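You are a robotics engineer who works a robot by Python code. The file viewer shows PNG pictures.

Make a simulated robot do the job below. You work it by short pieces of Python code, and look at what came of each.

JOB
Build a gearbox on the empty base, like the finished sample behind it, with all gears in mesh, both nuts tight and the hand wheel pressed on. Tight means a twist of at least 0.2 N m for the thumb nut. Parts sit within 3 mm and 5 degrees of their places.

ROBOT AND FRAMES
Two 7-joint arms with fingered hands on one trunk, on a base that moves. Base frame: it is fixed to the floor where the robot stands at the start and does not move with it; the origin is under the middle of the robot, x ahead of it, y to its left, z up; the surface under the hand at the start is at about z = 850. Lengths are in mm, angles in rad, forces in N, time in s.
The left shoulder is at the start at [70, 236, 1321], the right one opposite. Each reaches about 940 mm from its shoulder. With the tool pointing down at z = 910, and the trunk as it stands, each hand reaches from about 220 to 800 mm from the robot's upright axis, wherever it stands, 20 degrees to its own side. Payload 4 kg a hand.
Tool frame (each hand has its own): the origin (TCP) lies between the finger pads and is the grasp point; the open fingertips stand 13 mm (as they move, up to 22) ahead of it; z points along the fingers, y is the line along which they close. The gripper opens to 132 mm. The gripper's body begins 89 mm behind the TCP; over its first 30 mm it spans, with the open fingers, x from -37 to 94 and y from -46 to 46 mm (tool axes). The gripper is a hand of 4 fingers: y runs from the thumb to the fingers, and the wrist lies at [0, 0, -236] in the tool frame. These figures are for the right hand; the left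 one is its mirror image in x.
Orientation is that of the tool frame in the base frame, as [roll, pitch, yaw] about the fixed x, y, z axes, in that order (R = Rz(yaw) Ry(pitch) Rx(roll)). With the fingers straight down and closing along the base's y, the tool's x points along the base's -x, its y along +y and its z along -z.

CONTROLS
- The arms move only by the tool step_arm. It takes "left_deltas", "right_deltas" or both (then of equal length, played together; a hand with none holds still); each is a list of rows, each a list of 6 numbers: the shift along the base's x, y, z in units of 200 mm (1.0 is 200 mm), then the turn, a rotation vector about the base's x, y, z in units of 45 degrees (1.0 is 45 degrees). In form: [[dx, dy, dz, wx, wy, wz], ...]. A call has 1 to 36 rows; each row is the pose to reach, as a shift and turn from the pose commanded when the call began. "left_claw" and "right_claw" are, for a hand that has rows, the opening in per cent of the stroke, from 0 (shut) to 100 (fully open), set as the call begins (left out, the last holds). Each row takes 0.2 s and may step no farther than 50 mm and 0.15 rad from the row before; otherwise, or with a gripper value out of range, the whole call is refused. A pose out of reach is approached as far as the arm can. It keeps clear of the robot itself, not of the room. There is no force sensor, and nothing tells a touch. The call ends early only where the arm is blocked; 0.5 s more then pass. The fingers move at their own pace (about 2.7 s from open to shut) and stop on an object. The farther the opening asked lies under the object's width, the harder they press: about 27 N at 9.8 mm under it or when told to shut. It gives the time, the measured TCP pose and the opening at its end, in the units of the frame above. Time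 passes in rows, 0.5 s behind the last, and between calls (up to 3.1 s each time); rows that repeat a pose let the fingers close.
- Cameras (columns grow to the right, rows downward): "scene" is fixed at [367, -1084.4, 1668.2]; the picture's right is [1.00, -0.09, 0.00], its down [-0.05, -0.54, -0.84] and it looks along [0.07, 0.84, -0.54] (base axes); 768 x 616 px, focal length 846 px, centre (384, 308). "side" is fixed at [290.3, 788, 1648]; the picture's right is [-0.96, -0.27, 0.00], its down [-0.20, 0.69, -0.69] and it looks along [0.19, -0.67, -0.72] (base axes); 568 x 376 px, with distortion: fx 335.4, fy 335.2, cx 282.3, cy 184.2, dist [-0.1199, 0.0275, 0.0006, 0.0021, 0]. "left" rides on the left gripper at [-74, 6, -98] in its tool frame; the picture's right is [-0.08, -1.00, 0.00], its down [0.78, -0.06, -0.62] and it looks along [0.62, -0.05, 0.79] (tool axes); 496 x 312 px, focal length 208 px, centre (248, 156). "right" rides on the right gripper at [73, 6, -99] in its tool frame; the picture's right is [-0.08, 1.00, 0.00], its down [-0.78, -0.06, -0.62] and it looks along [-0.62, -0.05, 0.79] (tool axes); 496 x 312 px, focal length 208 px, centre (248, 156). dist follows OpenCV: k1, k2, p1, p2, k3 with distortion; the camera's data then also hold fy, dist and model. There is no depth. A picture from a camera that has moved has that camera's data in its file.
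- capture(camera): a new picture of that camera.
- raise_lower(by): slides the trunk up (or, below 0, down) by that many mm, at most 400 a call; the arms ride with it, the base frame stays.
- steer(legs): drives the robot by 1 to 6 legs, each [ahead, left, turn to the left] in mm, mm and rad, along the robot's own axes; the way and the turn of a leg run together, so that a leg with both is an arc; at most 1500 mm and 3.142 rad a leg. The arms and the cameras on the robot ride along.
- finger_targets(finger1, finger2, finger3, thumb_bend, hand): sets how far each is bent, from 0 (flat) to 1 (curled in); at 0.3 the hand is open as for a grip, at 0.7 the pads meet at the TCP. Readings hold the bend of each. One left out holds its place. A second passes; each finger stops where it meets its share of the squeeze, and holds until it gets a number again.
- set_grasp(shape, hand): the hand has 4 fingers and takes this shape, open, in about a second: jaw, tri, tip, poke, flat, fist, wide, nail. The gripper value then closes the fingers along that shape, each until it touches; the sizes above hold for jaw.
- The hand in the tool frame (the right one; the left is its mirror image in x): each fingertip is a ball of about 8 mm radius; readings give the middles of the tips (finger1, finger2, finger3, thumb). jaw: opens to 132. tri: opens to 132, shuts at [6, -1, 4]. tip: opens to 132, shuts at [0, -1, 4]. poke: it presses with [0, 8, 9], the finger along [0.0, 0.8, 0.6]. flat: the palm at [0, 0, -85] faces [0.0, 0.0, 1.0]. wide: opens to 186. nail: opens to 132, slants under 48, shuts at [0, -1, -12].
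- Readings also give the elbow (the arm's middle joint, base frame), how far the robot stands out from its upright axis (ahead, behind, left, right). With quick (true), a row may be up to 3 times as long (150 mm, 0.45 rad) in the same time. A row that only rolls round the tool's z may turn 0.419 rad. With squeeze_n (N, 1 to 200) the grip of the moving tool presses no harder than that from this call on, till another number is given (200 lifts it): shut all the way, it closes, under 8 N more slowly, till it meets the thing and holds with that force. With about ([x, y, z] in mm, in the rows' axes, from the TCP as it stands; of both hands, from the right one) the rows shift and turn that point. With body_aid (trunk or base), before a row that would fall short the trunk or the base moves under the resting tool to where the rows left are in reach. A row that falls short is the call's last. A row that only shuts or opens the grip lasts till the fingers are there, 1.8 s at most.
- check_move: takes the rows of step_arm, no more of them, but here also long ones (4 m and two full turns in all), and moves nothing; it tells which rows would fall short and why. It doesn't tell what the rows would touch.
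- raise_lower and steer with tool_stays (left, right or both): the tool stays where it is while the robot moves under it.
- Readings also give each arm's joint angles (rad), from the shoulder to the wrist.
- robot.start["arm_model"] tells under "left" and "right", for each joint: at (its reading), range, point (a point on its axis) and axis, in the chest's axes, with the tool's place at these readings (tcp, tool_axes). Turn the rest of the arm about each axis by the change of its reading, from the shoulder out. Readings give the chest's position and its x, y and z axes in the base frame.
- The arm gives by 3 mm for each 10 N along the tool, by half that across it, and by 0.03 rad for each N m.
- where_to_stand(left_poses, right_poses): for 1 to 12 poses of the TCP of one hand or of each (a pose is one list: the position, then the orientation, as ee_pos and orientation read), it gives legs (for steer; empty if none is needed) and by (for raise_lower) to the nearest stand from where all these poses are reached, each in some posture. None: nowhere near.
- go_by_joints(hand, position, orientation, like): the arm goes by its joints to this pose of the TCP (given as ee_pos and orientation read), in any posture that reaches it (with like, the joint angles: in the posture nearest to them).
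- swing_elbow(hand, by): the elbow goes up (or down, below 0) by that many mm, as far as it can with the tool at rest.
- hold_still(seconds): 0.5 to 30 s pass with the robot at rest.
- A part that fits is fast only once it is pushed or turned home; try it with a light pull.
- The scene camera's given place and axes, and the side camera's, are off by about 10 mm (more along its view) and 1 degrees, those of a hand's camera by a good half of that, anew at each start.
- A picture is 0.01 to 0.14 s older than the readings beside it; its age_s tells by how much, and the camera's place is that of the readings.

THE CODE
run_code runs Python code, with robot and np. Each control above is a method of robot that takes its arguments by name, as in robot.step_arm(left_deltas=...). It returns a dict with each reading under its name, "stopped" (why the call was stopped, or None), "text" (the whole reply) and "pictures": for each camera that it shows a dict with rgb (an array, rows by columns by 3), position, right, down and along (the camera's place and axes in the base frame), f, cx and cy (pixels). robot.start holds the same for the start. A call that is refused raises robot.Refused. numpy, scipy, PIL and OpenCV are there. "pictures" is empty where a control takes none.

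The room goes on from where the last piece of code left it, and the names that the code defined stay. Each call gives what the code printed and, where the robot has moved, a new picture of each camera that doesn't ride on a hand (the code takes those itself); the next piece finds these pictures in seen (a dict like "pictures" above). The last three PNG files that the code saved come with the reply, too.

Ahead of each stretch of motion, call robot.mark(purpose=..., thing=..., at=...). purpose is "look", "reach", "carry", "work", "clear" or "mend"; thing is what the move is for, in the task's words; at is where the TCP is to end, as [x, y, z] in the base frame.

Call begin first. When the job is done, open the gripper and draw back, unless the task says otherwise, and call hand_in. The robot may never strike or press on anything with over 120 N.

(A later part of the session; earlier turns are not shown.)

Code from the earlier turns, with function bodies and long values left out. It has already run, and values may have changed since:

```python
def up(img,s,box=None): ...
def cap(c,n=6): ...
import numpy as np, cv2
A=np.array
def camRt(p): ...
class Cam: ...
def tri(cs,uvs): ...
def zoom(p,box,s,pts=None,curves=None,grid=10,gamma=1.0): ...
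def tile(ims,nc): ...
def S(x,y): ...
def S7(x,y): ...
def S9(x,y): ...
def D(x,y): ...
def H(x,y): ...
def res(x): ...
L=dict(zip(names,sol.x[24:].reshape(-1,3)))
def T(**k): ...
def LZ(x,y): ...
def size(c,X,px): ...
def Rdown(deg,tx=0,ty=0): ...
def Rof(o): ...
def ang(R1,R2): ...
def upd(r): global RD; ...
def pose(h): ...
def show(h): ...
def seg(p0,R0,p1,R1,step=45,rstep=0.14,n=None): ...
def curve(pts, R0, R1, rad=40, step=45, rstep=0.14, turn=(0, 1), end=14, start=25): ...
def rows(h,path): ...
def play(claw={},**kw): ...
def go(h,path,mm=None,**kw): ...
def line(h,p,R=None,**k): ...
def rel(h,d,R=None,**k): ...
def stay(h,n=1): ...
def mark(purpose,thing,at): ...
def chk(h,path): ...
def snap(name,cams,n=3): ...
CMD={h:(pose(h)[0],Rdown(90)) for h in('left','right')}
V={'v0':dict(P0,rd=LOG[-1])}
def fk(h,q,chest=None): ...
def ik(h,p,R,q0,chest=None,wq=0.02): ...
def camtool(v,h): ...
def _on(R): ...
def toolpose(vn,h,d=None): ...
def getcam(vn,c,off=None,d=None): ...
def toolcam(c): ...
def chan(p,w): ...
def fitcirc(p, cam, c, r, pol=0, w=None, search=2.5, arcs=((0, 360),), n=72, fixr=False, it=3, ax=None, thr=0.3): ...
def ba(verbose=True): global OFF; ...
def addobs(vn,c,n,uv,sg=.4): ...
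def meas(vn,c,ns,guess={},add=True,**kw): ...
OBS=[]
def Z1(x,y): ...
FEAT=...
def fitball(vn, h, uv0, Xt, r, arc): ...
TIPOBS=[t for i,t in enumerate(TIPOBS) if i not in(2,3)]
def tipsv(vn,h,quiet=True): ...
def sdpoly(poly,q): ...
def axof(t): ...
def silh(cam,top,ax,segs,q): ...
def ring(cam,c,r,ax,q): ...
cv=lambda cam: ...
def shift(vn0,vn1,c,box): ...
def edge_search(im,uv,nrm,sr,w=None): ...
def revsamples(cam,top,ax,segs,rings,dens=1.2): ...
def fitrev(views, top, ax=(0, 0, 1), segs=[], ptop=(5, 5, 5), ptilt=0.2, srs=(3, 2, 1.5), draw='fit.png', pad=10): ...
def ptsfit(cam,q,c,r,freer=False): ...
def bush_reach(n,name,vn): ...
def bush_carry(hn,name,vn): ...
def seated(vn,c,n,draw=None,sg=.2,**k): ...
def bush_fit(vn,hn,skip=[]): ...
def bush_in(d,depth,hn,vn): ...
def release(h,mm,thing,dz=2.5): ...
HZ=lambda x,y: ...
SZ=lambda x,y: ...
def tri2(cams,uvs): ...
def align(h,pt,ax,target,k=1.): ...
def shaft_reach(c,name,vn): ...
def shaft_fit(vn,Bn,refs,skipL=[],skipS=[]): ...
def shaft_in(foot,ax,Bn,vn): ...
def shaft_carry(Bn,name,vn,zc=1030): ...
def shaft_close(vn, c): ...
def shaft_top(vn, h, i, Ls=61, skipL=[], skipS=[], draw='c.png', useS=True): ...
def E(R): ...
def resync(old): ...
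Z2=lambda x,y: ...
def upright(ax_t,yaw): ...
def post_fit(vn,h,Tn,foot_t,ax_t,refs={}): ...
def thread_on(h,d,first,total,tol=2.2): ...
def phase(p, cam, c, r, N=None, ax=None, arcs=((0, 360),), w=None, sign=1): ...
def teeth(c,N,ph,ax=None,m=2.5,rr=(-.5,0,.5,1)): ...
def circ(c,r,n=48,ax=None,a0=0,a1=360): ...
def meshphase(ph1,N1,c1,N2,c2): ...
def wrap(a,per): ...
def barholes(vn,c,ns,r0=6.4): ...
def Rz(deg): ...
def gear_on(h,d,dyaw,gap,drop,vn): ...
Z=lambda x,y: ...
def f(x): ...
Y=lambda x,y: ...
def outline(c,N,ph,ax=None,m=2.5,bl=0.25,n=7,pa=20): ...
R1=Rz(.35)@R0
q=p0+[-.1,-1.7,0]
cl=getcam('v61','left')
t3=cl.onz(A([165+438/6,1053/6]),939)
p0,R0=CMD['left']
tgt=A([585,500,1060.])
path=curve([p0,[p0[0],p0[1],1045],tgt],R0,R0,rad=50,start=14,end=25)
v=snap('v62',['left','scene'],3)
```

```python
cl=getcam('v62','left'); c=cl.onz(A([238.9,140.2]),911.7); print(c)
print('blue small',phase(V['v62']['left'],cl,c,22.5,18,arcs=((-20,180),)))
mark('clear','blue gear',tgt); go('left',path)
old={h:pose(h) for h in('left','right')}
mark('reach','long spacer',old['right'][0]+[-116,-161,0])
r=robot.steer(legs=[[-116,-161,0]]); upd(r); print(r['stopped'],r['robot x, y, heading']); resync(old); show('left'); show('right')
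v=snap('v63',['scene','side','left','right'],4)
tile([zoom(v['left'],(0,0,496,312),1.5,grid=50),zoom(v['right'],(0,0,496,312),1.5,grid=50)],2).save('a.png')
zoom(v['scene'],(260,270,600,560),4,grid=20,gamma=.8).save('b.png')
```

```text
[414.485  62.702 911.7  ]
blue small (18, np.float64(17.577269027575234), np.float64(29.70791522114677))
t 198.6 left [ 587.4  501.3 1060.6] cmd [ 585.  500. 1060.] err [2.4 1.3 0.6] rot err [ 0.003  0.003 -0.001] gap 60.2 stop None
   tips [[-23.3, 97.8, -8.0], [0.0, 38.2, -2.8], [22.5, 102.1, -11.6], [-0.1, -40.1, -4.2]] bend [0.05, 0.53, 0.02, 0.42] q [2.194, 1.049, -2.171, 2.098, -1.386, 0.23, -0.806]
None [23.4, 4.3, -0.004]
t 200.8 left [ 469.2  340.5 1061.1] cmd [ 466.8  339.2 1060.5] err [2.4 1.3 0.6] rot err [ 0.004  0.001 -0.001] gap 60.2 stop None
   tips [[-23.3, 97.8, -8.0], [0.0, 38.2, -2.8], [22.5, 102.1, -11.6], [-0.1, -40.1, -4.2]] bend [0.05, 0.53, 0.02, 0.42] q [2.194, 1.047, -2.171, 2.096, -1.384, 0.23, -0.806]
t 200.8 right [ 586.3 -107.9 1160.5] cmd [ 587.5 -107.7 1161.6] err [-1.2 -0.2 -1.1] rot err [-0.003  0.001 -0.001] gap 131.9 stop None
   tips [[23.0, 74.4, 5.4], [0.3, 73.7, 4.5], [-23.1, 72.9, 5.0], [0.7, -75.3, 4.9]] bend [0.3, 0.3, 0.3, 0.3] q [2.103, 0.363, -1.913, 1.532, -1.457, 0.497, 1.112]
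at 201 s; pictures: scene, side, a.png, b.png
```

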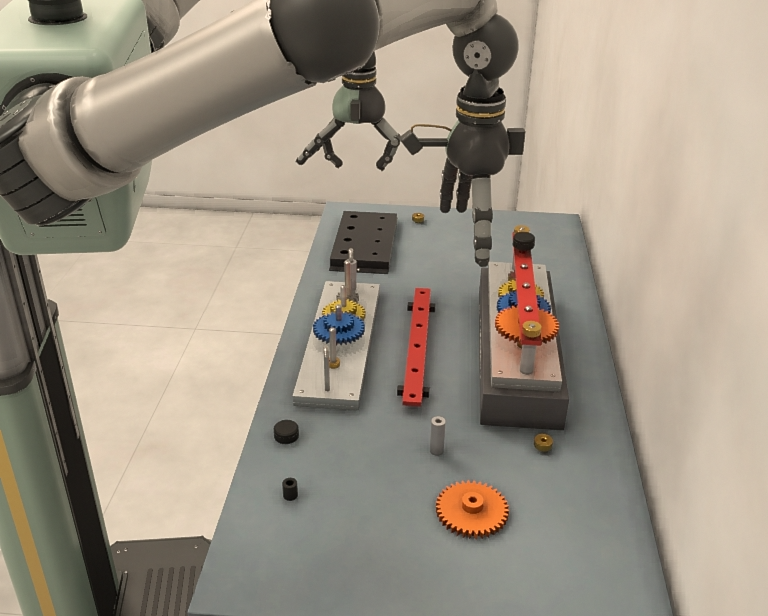

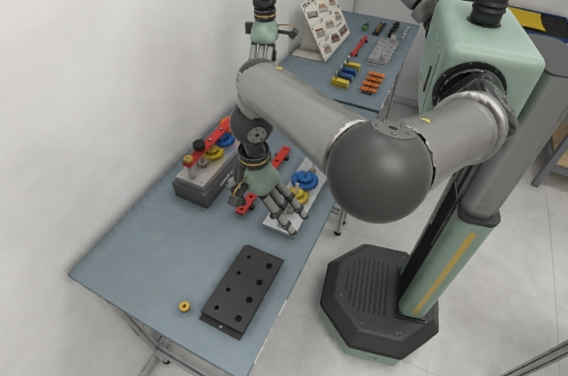

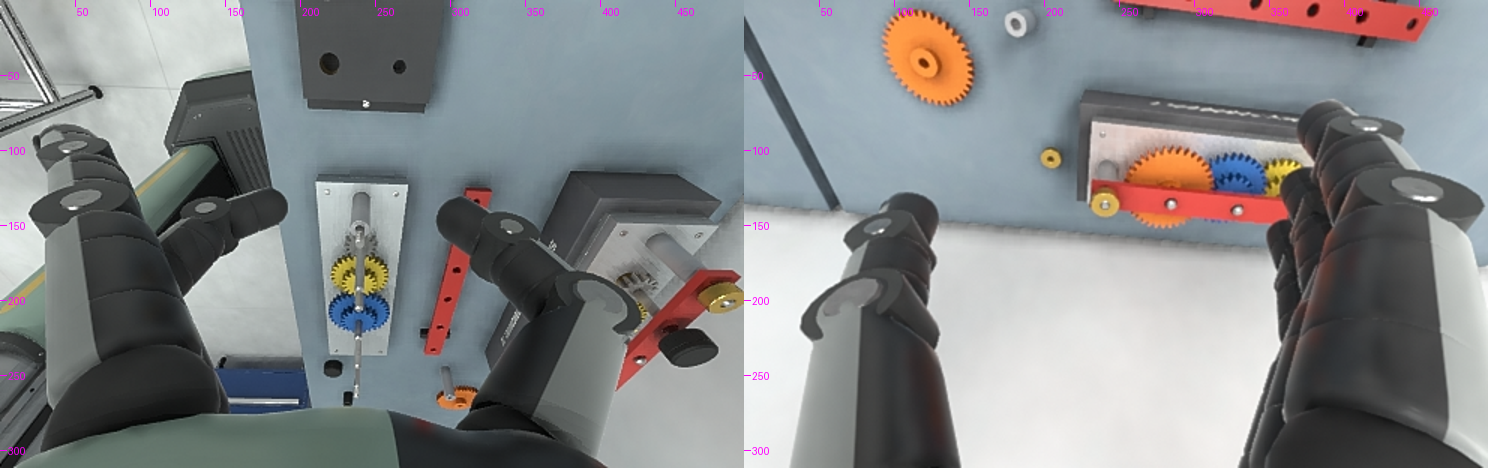

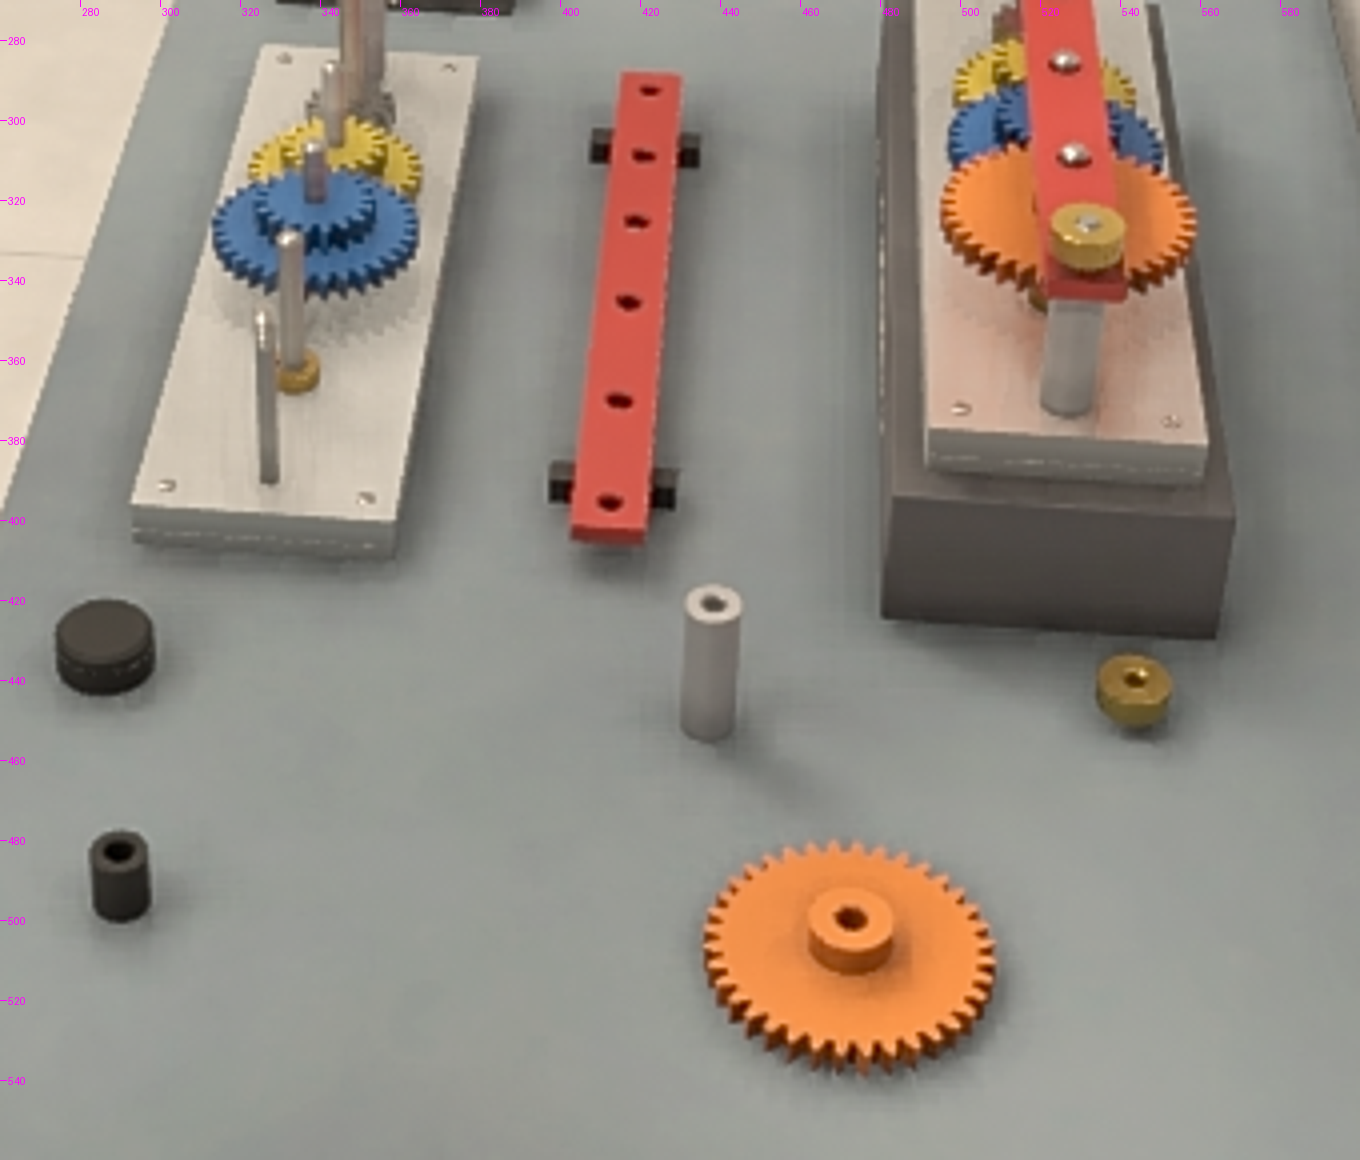

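```python
print(FEAT); print([o[:3] for o in OBS if o[1]=='right']); print([t for t in TIPOBS if t[0]=='right'])
vn='v63'; cr=getcam(vn,'right'); ns=['r0','r1','r2','r3','r4','orange','postR','nutR','smpNutR','smpS4','smpS3','smpC']
zoom(V[vn]['right'],(60,0,480,170),3.5,pts=[cr.proj(L[n]) for n in ns],grid=20).save('a.png')
```

```text
{'b1': (11, -1, [0.5, 0.5, 0]), 'b2': (11, -1, [0.5, 0.5, 0]), 'b3': (11, -1, [0.5, 0.5, 0]), 'b4': (11, -1, [0.5, 0.5, 0]), 'h1': (8.2, 1, None), 'h2': (8.2, 1, None), 'h3': (8.2, 1, None), 'h4': (8.2, 1, None), 'r1': (5.5, 1, [1, 0, 0]), 'r2': (5.5, 1, [1, 0, 0]), 'r3': (5.5, 1, [1, 0, 0]), 'r4': (5.5, 1, [1, 0, 0]), 'r0': (5, 1, [1, 0, 0]), 'r5': (5, 1, [1, 0, 0])}
[('v0', 'right', 'orange'), ('v0', 'right', 'postR'), ('v0', 'right', 'nutR'), ('v0', 'right', 'smpNutR'), ('v0', 'right', 'smpS4'), ('v0', 'right', 'smpS3'), ('v0', 'right', 'smpC'), ('v0', 'right', 'r0'), ('v0', 'right', 'r1'), ('v0', 'right', 'r2'), ('v0', 'right', 'r3'), ('v0', 'right', 'r4'), ('v0', 'right', 'r5'), ('v40', 'right', 'smpNutR'), ('v40', 'right', 'smpS4'), ('v40', 'right', 'smpS3'), ('v40', 'right', 'smpS2'), ('v40', 'right', 'smpNL'), ('v40', 'right', 'nutR')]
[('right', array([  0. , -76. ,   4.2]), array([111.537, 144.721]), 1.2), ('right', array([23. , 74.1,  5. ]), array([387.13 ,  85.115]), 1.2), ('right', array([ 0. , 74.1,  5. ]), array([374.323, 127.548]), 1.2)]
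at 201 s; pictures: a.png
```

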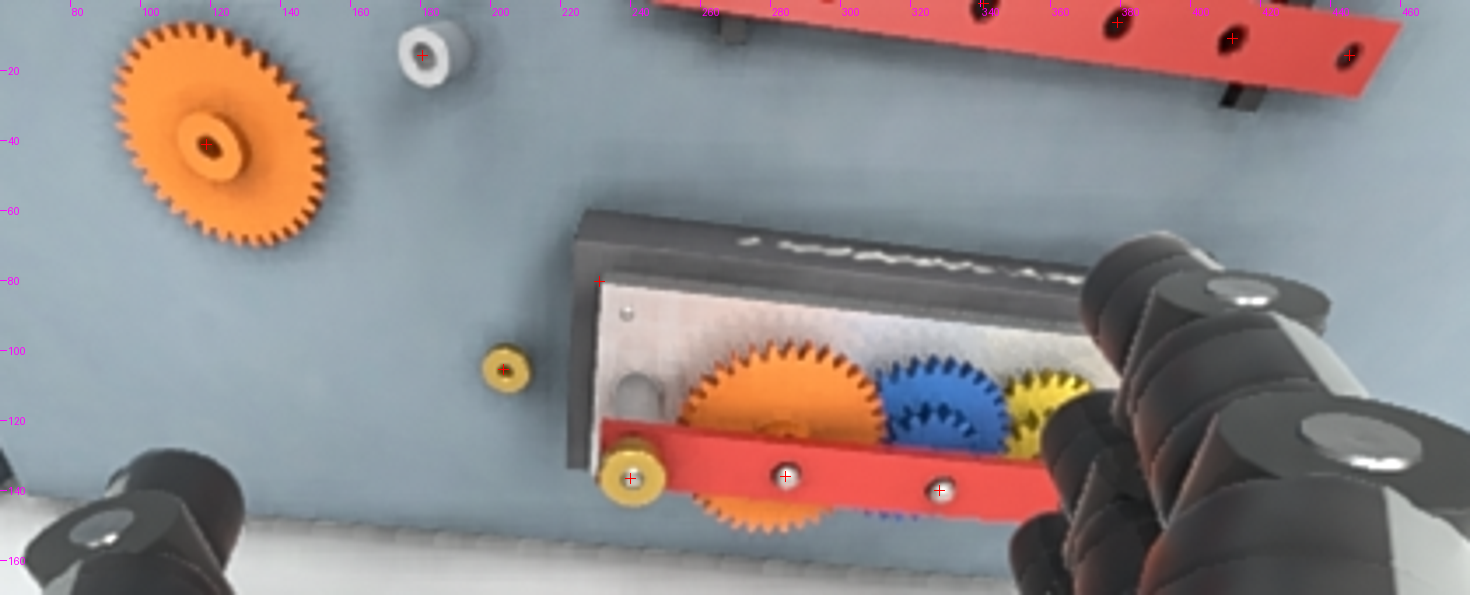

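```python
Q=lambda x,y:A([60+x/3.5,y/3.5])
for n,uv in dict(orange=Q(209,147),postR=Q(424,56),nutR=Q(505,371),smpNutR=Q(632,478),smpS4=Q(787,477),smpS3=Q(941,491),smpC=Q(602,282),r2=Q(1117,22),r1=Q(1232,39),r0=Q(1349,56)).items(): addobs('v63','right',n,uv,.35)
sd=ba(); print({n:L[n].round(1) for n in('spL','orange','postR','nutR','wheel')})
R169=Rdown(169); p0,R0=CMD['right']
w1=A([355,-262,985.]); path=curve([p0,[400,-250,1040],w1],R0,R169,rad=80,end=20)
print(chk('right',path+seg(w1,R169,[333.4,-263.7,868],R169)))
```

```text
scene [ 4.2  -1.69 -5.64] [-0.001  0.013 -0.004] sd [2.1 1.4 2. ]
side [-2.78 -2.09  9.83] [-0.006  0.01   0.005] sd [2.3 2.7 1.7]
left [ 4.1   7.14 -6.47] [-0.004 -0.     0.009] sd [0.4 0.4 0.5]
right [2.76 5.95 7.67] [-0.002  0.006  0.002] sd [0.5 0.5 0.6]
('v63', 'right') rms 0.19 bad [] d [-0.16 -0.34  0.27] [ 0.2  0.4 -0.5]
{'spL': array([ 333.5, -263.6,  873.3]), 'orange': array([ 569.5, -313.2,  872. ]), 'postR': array([ 541. , -194.1,  905.6]), 'nutR': array([ 693.9, -199.9,  865.5]), 'wheel': array([ 329.2, -143.6,  865.6])}
every row is in reach
right fingertips at the last pose, as now bent (base frame): [[254.0, -273.0, 862.0], [258.0, -250.0, 862.0], [263.0, -227.0, 862.0], [405.0, -278.0, 863.0]]
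at 201 s; pictures: scene, side
```

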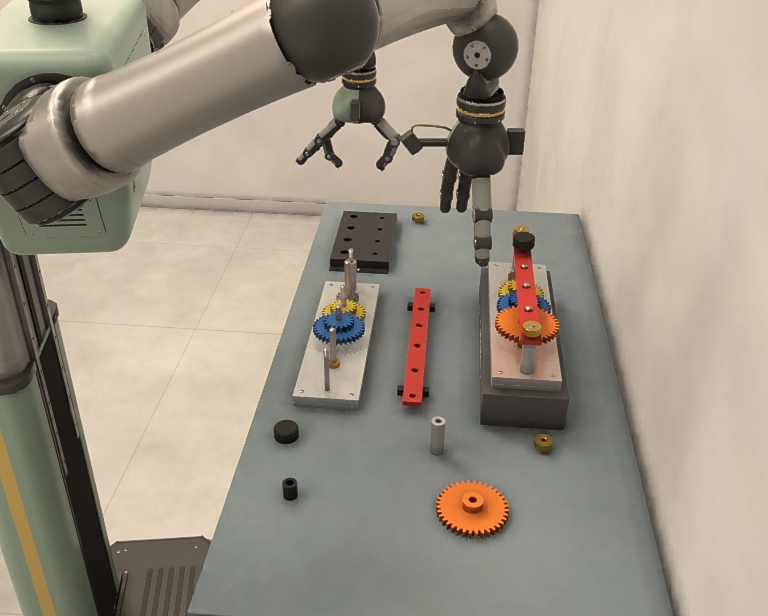

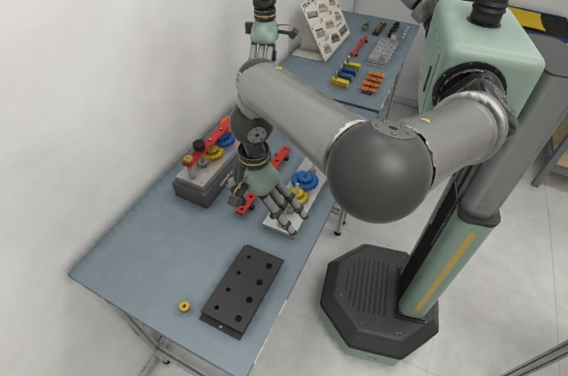

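```python
hv=A([333.5,-263.6,903.]); mark('reach','long spacer',[333.5,-263.6,868])
upd(robot.set_grasp(shape='nail',hand='right'))
path=curve([p0,[333.5,-263.6,1010],hv],R0,R169,rad=70,end=12,turn=(0,.8)); print(chk('right',path))
go('right',path,mm=31)
v=snap('v64',['right','scene'],4); cr=getcam('v64','right')
zoom(v['right'],(0,0,496,312),3,grid=20,pts=[cr.proj(L[n]) for n in('spL','wheel','cNR','cFR','r5','postR','studR')]).save('a.png')
```

```text
right hand would fall short: row 10 (row 10: joint 4, 5 at its end (1 is at the shoulder); short by 34.0 mm and 0.14 rad; another posture of the arm reaches the last pose; with body_aid the robot looks for a place from which the rows are in reach)
right fingertips at the last pose, as now bent (base frame): [[228.0, -267.0, 913.0], [259.0, -250.0, 897.0], [236.0, -222.0, 913.0], [406.0, -279.0, 898.0]]
t 205.3 right [ 358.7 -248.9 1018.4] cmd [ 333.5 -263.6  903. ] err [ 25.2  14.7 115.4] rot err [-0.003  0.002 -0.162] gap 32.8 stop None
   tips [[22.8, 102.5, -12.0], [0.3, 24.2, -10.4], [-23.4, 101.6, -11.6], [-0.2, -25.2, -11.8]] bend [0.01, 0.65, 0.02, 0.5] q [1.845, 1.084, -1.826, 2.52, -1.463, 0.066, 0.208]
at 205 s; pictures: scene, side, a.png
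```

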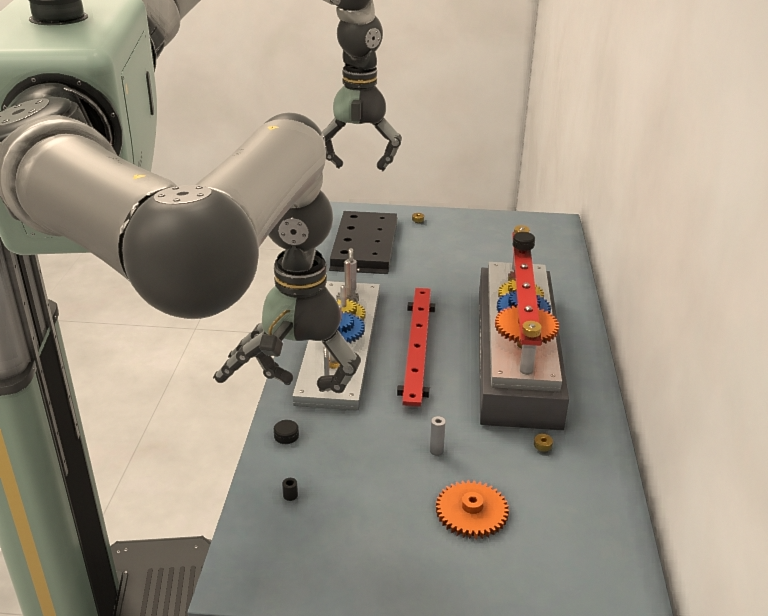

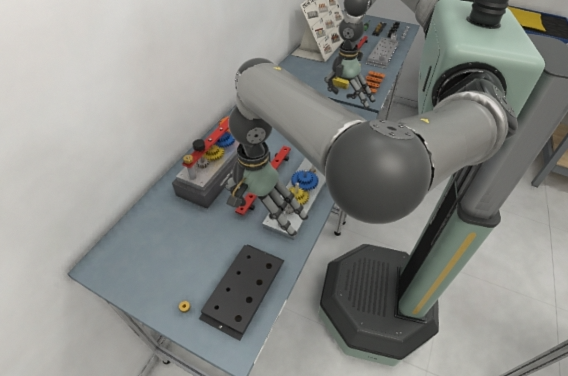

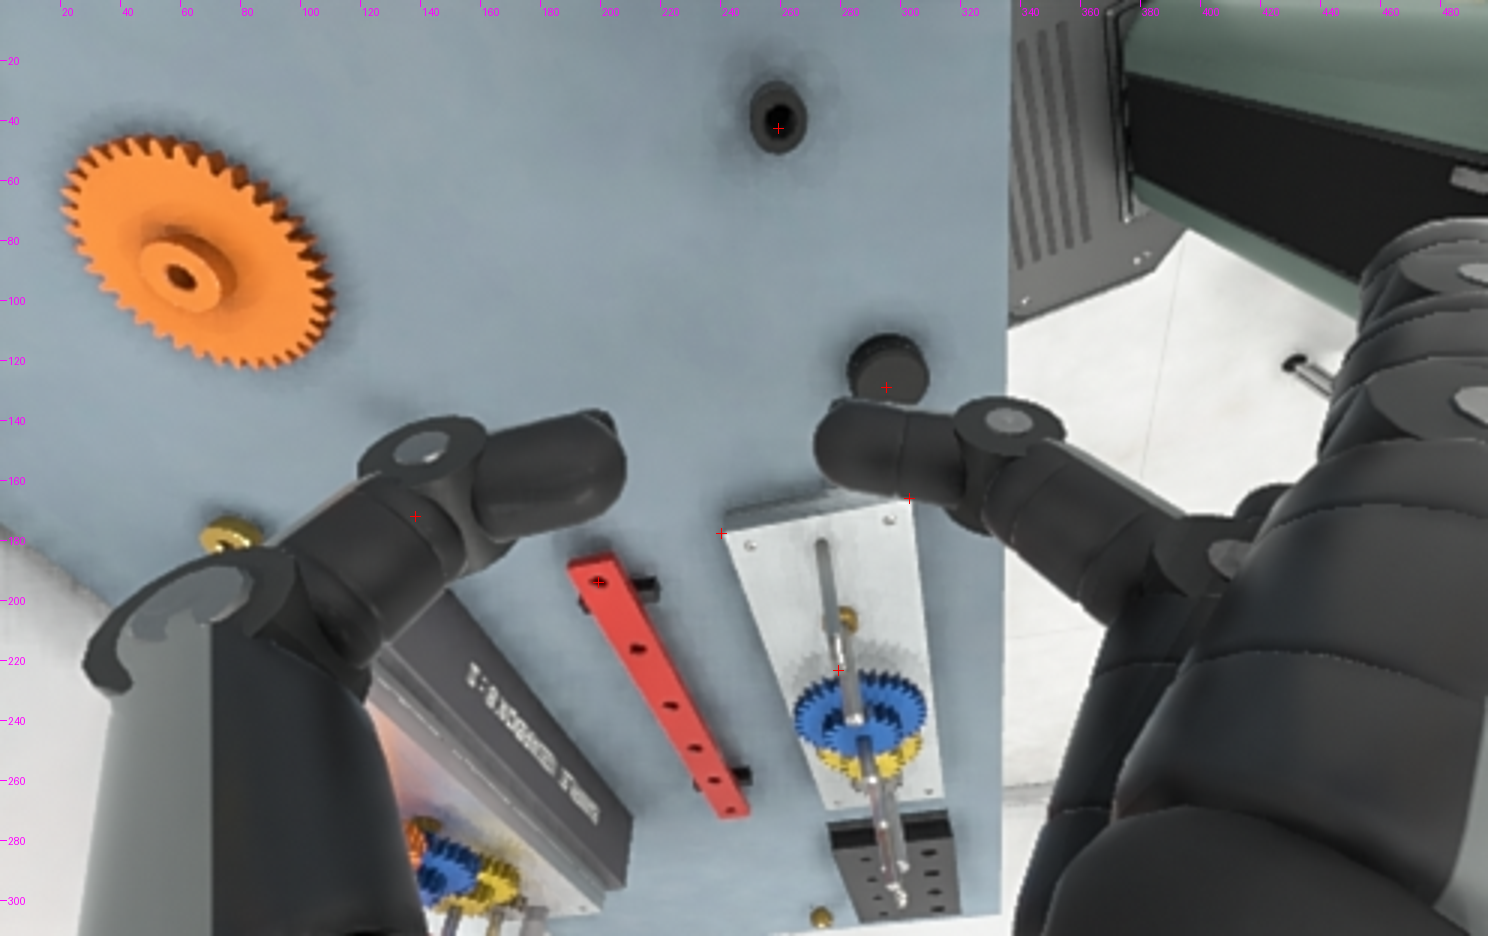

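```python
def go(h,path,mm=None,check=True,**kw):
    if check:
        t=chk(h,path[:36])
        if not t.startswith('every row'): raise RuntimeError(t)
    r=play(claw={} if mm is None else {h:np.clip(mm/1.32,0,100)},**{h:path},**kw); show(h); return r
print(RD['text'][:700])
p,R=pose('right'); CMD['right']=(p.copy(),R.copy())
print(chk('right',stay('right'))); print((A(RD['right_fingertips'])@R.T+p).round(1))
vn='v64'
for n,uv in dict(orange=H(181,277),nutR=H(229,543),cFR=H(724,533),r5=H(598,582),r4=H(638,649),r3=H(671,706),r2=H(696,748),r1=H(714,780),cFL=H(827,809),cNL=H(944,798),spL=H(779,123),wheel=H(889,378)).items(): addobs(vn,'right',n,uv,.35 if n not in('wheel','nutR') else .8)
sd=ba(); print({n:L[n].round(1) for n in('spL','orange','postR','nutR','wheel')})
```

```text
time: 205.3
left_ee_pos: [470.6, 340.3, 1061.1]
left_orientation: [3.138, 0.002, -1.785]
left_finger_gap: 60.2
left_shape: nail
left_bend: [0.05, 0.53, 0.02, 0.42]
left_fingertips: [[-23.3, 97.8, -8.0], [0.0, 38.2, -2.8], [22.5, 102.1, -11.6], [-0.1, -40.1, -4.2]]
left_joint angles: [2.194, 1.045, -2.171, 2.094, -1.384, 0.232, -0.808]
left_elbow: [262.4, 532.7, 1418.5]
right_ee_pos: [358.7, -248.9, 1018.4]
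right_orientation: [3.14, -0.003, -1.925]
right_finger_gap: 32.8
right_shape: nail
right_bend: [0.01, 0.65, 0.02, 0.5]
right_fingertips: [[22.8, 102.5, -12.0], [0.3, 24.2, -10.4], [-23.4, 101.6, -11.6], [-0.2, -25.2, -11.8]]
right_joint angles: [1.845, 1.084, -1.826, 2.52, -1.463, 0.066, 0
every row is in reach
right fingertips at the last pose, as now bent (base frame): [[255.0, -235.0, 1031.0], [336.0, -240.0, 1030.0], [271.0, -192.0, 1031.0], [382.0, -257.0, 1031.0]]
[[ 254.7 -234.7 1030.6]
 [ 335.9 -240.8 1028.8]
 [ 271.6 -191.7 1030.1]
 [ 382.4 -257.4 1030.2]]
scene [ 3.63 -0.93 -7.05] [-0.     0.013 -0.004] sd [1.9 1.4 1.7]
side [-2.93 -2.2   9.13] [-0.006  0.011  0.005] sd [2.3 2.7 1.7]
left [ 3.92  7.06 -6.18] [-0.005 -0.     0.009] sd [0.4 0.4 0.5]
right [3.   6.47 7.99] [0.001 0.005 0.002] sd [0.5 0.4 0.5]
('v64', 'right') rms 0.63 bad [] d [ 0.23  0.35 -0.09] [-0.7 -0.3 -0.5]
{'spL': array([ 333. , -264.8,  872.9]), 'orange': array([ 569.1, -313.9,  871.5]), 'postR': array([ 540.7, -194.6,  905.2]), 'nutR': array([ 693.5, -200.4,  864.8]), 'wheel': array([ 328.2, -145.4,  864.4])}
at 205 s; pictures: scene, side
```

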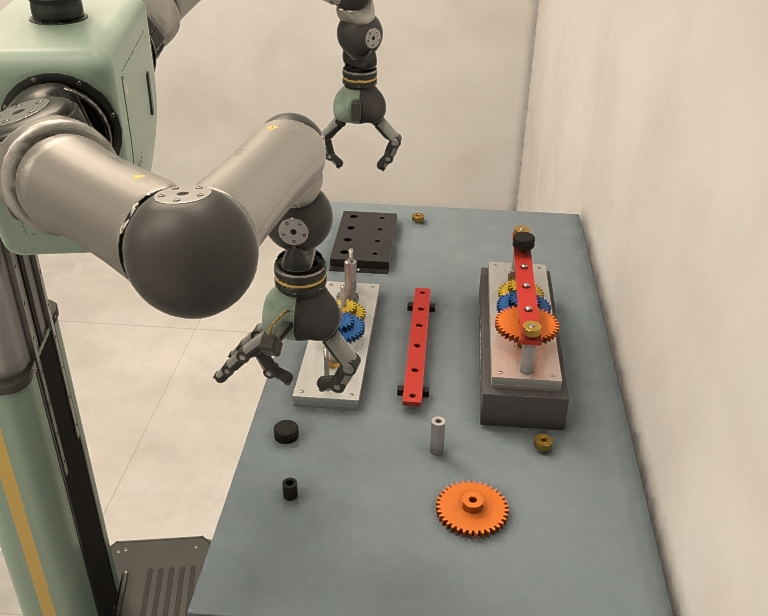

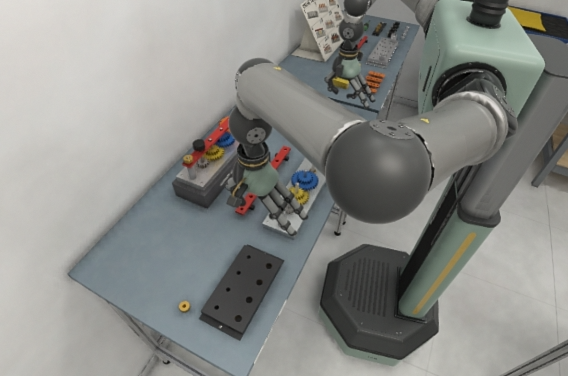

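```python
p0,R0=CMD['right']; hv=A([333.2,-264.8,896.]); mark('reach','long spacer',[333.2,-264.8,868])
path=curve([p0,[336,-263,925],hv],R0,R169,rad=30,end=12,turn=(0,.7))
go('right',path)
v=snap('v65',['right','scene'],4); cr=getcam('v65','right')
zoom(v['right'],(0,0,496,312),3,grid=20,pts=[cr.proj(L[n]) for n in('spL','wheel','cNR','cFR','r5','postR','studR','orange')]).save('a.png')
```

```text
t 206.6 right [ 333.1 -265.8  896.9] cmd [ 333.2 -264.8  896. ] err [-0.1 -1.   0.9] rot err [0.002 0.001 0.003] gap 32.7 stop None
   tips [[22.8, 102.5, -12.0], [0.3, 24.2, -10.4], [-23.4, 101.6, -11.6], [-0.2, -25.2, -11.8]] bend [0.01, 0.65, 0.01, 0.5] q [1.581, 1.11, -2.072, 2.409, -1.222, -0.356, -0.147]
at 207 s; pictures: scene, side, a.png
```

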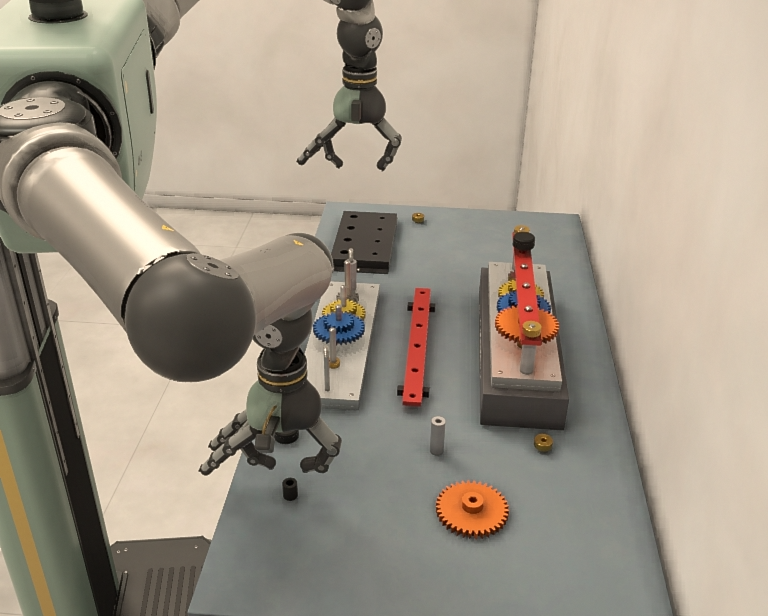

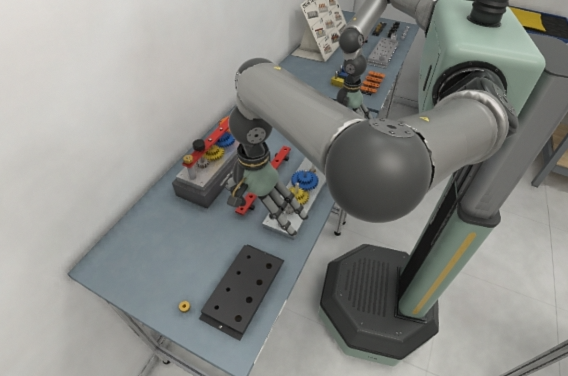

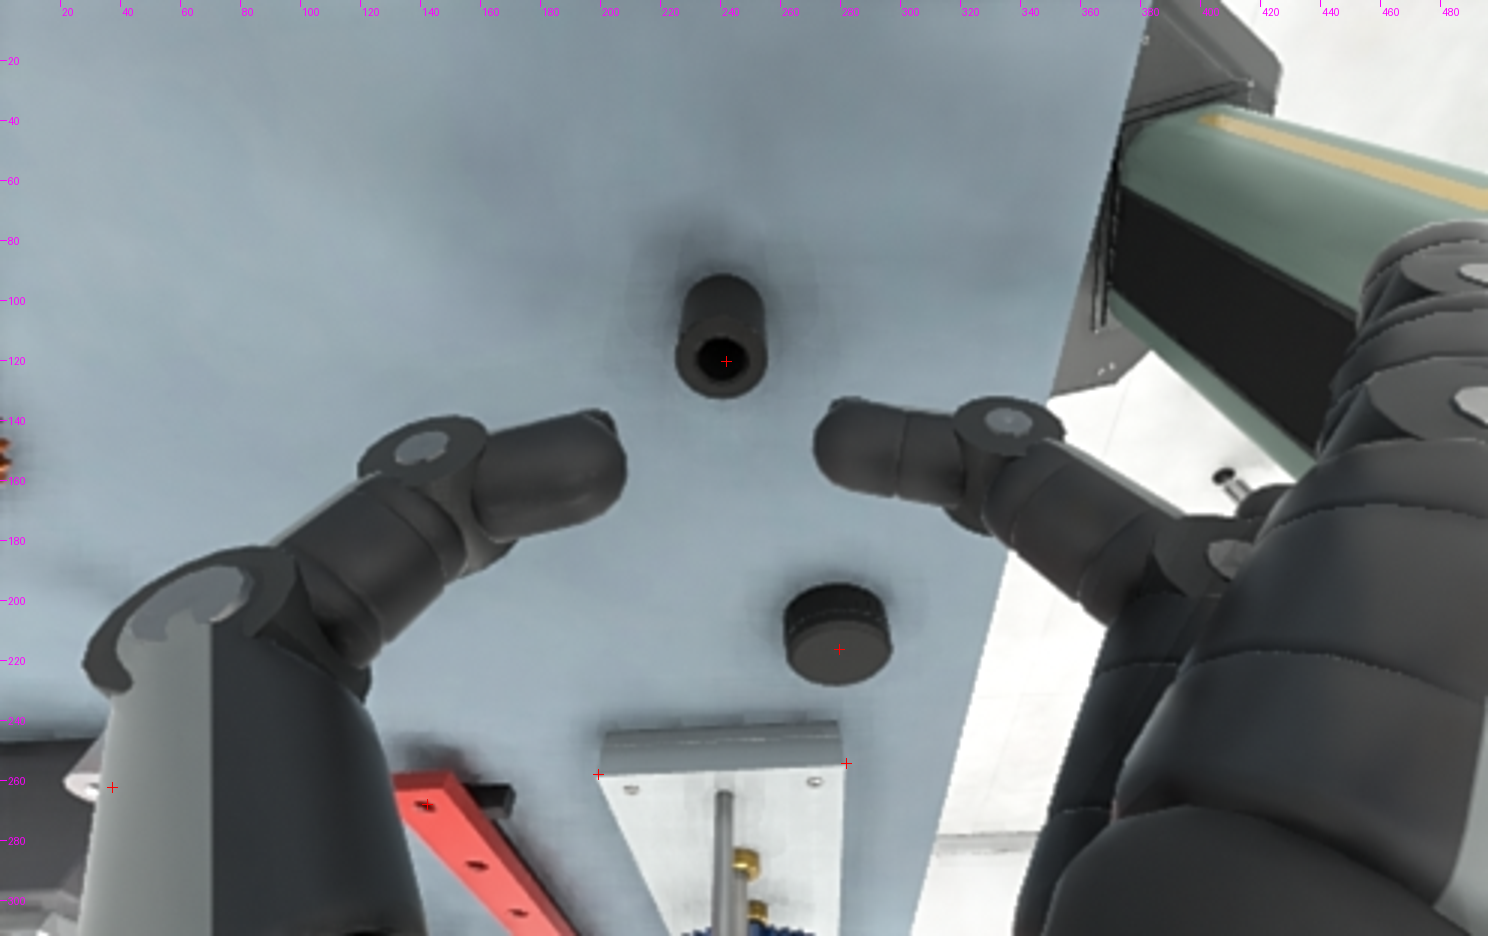

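```python
vn='v65'; v=V[vn]
for n,uv in dict(cFR=H(598,776),cNR=H(845,765),r5=H(425,805),r4=H(477,865),r3=H(518,913)).items(): addobs(vn,'right',n,uv,.4)
SPL=[(0,10,24,10)]; WH=[(0,18,16,18)]
for vv,c in(('v65','right'),('v64','right'),('v63','scene')):
    cam=getcam(vv,c); t,_=fitrev([dict(p=V[vv][c],cam=cam,rings=[(0,5.4)] if c=='right' else [],k=1 if c=='right' else .6)],L['spL'],segs=SPL,ptop=(3,3,.01),ptilt=1e-4,draw='c.png' if vv=='v65' else None); addobs(vv,c,'spL',cam.proj(t),.2)
    if vv!='v64':
        t,_=fitrev([dict(p=V[vv][c],cam=cam,k=1 if c=='right' else .6)],[L['wheel'][0],L['wheel'][1],865.7],segs=WH,ptop=(3,3,.01),ptilt=1e-4,draw='b.png' if vv=='v65' else None); addobs(vv,c,'wheel',cam.proj(t),.25)
sd=ba(); print({n:L[n].round(1) for n in('spL','orange','postR','nutR','wheel','cNR')})
tc=toolcam('right')
def ball(cam,c,r=8): 
    d=c-cam.t; D=np.linalg.norm(d); return cam.proj(circ(c-d/D*r*r/D,r*np.sqrt(1-r*r/D/D),60,d if d[2]>0 else -d))
tp=A(RD['right_fingertips'])
zoom(v['right'],(150,85,330,185),8,gamma=.6,curves=[ball(tc,tp[1]),ball(tc,tp[3])]).save('a.png')
p,Rm=toolpose(vn,'right'); print('spacer in tool',Rm.T@(L['spL']-p),'d',L['spL']-p)
```

```text
fit top [ 334.06 -265.44  872.87] tilt [-0. -0.] sd [0.051 0.065 0.01  0.    0.   ] mad 0.17
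fit top [ 328.55 -143.99  865.7 ] tilt [-0. -0.] sd [0.102 0.151 0.01  0.    0.   ] mad 0.13
fit top [ 333.03 -264.98  872.87] tilt [-0. -0.] sd [0.097 0.103 0.01  0.    0.   ] mad 0.15
fit top [ 332.95 -264.45  872.87] tilt [-0. -0.] sd [0.149 0.295 0.01  0.    0.   ] mad 0.23
fit top [ 327.73 -144.82  865.7 ] tilt [0. 0.] sd [0.162 0.254 0.01  0.    0.   ] mad 0.19
scene [ 4.54 -0.49 -6.75] [-0.     0.013 -0.004] sd [1.8 1.3 1.5]
side [-3.15 -2.25  9.25] [-0.006  0.011  0.004] sd [2.3 2.7 1.6]
left [ 3.98  7.06 -6.18] [-0.005 -0.     0.009] sd [0.4 0.4 0.5]
right [3.23 6.59 8.23] [0.002 0.004 0.001] sd [0.5 0.4 0.5]
('v65', 'right') rms 0.25 bad [] d [-0.44  0.43 -0.34] [-0.6 -0.2 -0.6]
{'spL': array([ 333.3, -265.2,  873.2]), 'orange': array([ 569.3, -314. ,  871.6]), 'postR': array([ 540.9, -194.6,  905.2]), 'nutR': array([ 693.6, -200.4,  864.8]), 'wheel': array([ 328. , -144.6,  865.6]), 'cNR': array([337.6, -77.6, 869.5])}
spacer in tool [-0.302 -0.643 23.374] d [  0.664   0.215 -23.374]
at 207 s; pictures: c.png, b.png, a.png
```

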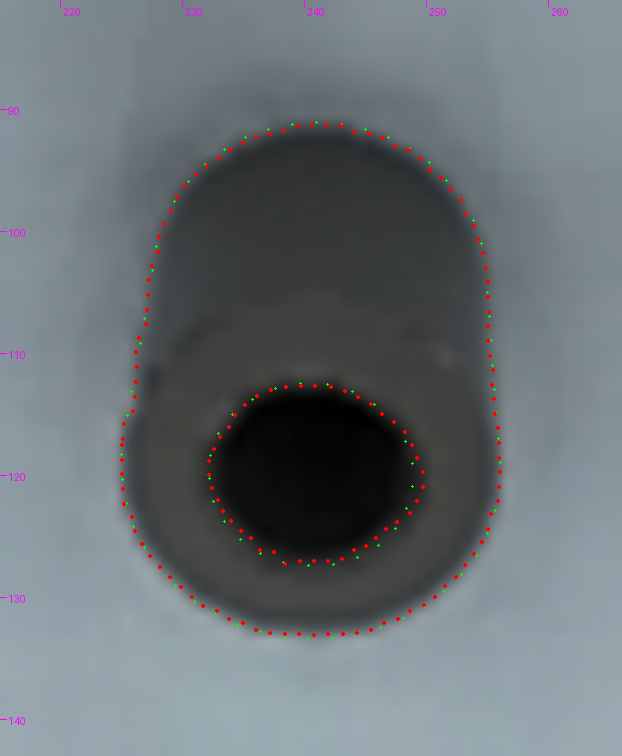

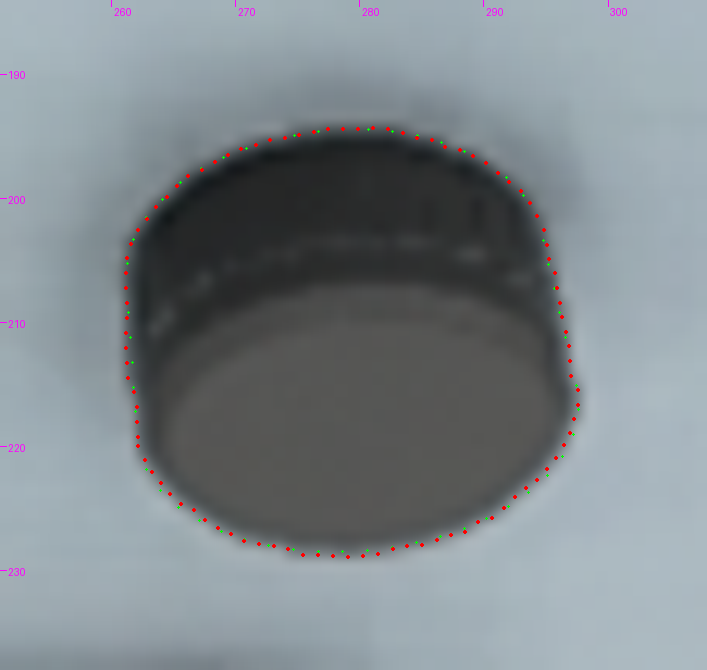

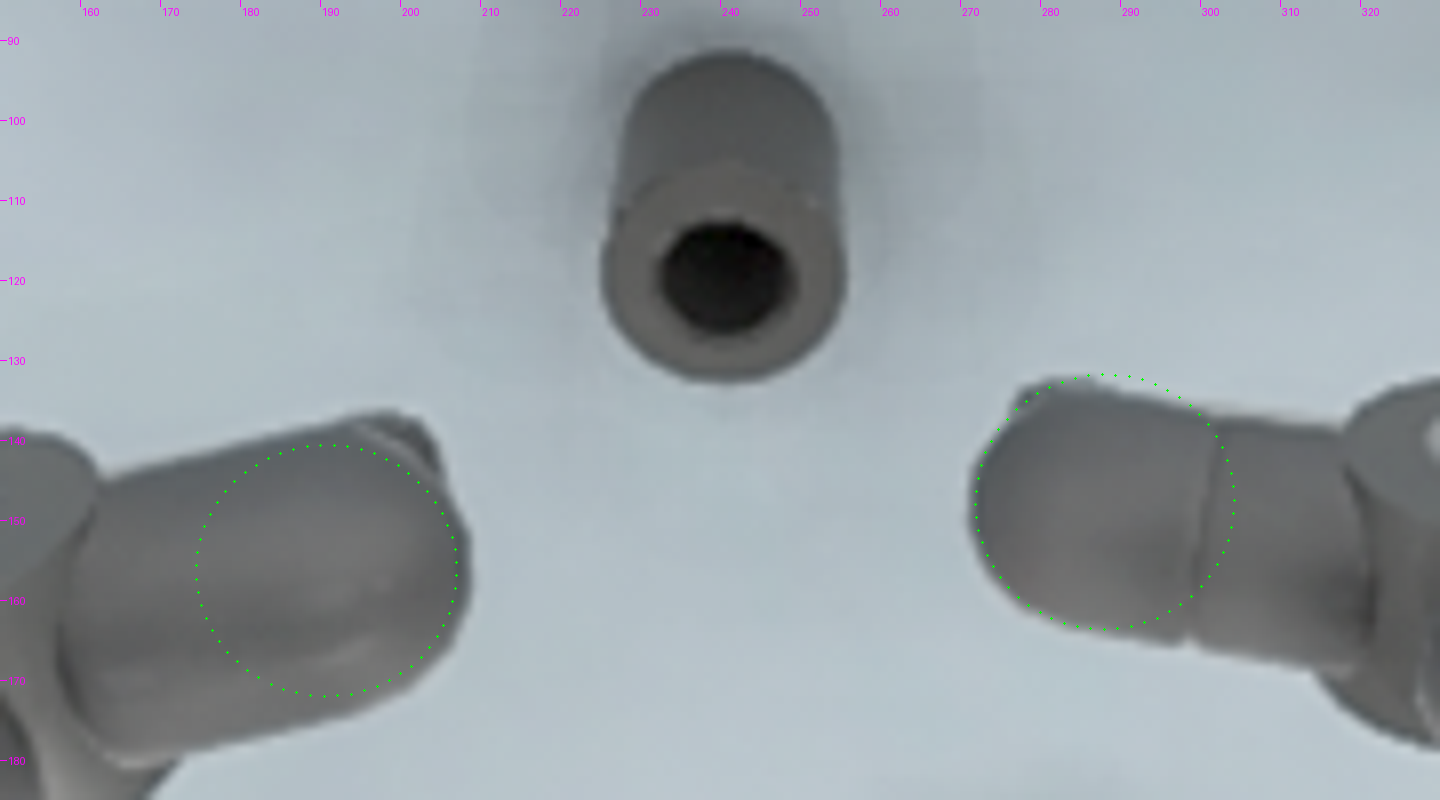

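```python
def vgrab(h,d,sq,vn,box=(150,60,330,185)):
    p0,R0=CMD[h]; t=p0+A(d,float)
    go(h,curve([p0,[t[0],t[1],t[2]+14],t],R0,R0,rad=6,start=14,end=5))
    go(h,stay(h,1),mm=0,squeeze_n=sq,check=False)
    v=snap(vn,[h,'scene'],3); u=getcam(vn,'scene').proj(pose(h)[0])
    zoom(v[h],box,7,gamma=.6).save('a.png'); zoom(v['scene'],(u[0]-45,u[1]-35,u[0]+45,u[1]+35),10,gamma=.7).save('b.png')
vgrab('right',[0.0,0.35,-28.9],8,'v66')
```

```text
t 207.6 right [ 332.5 -264.4  868.1] cmd [ 333.2  -264.45  867.1 ] err [-0.7  0.1  1. ] rot err [0.003 0.001 0.003] gap 32.7 stop None
   tips [[22.8, 102.5, -12.0], [0.3, 24.2, -10.4], [-23.4, 101.6, -11.6], [-0.2, -25.2, -11.8]] bend [0.01, 0.65, 0.01, 0.5] q [1.501, 1.087, -2.089, 2.344, -1.152, -0.419, -0.206]
t 209.3 right [ 332.4 -264.9  868.1] cmd [ 333.2  -264.45  867.1 ] err [-0.8 -0.4  1. ] rot err [0.003 0.001 0.003] gap 11.8 stop None
   tips [[23.0, 94.4, -5.5], [0.0, 12.4, -11.1], [-24.1, 94.8, -5.5], [0.5, -18.6, -11.7]] bend [0.1, 0.73, 0.1, 0.54] q [1.503, 1.089, -2.089, 2.346, -1.154, -0.419, -0.204]
at 209 s; pictures: scene, side, a.png, b.png
```

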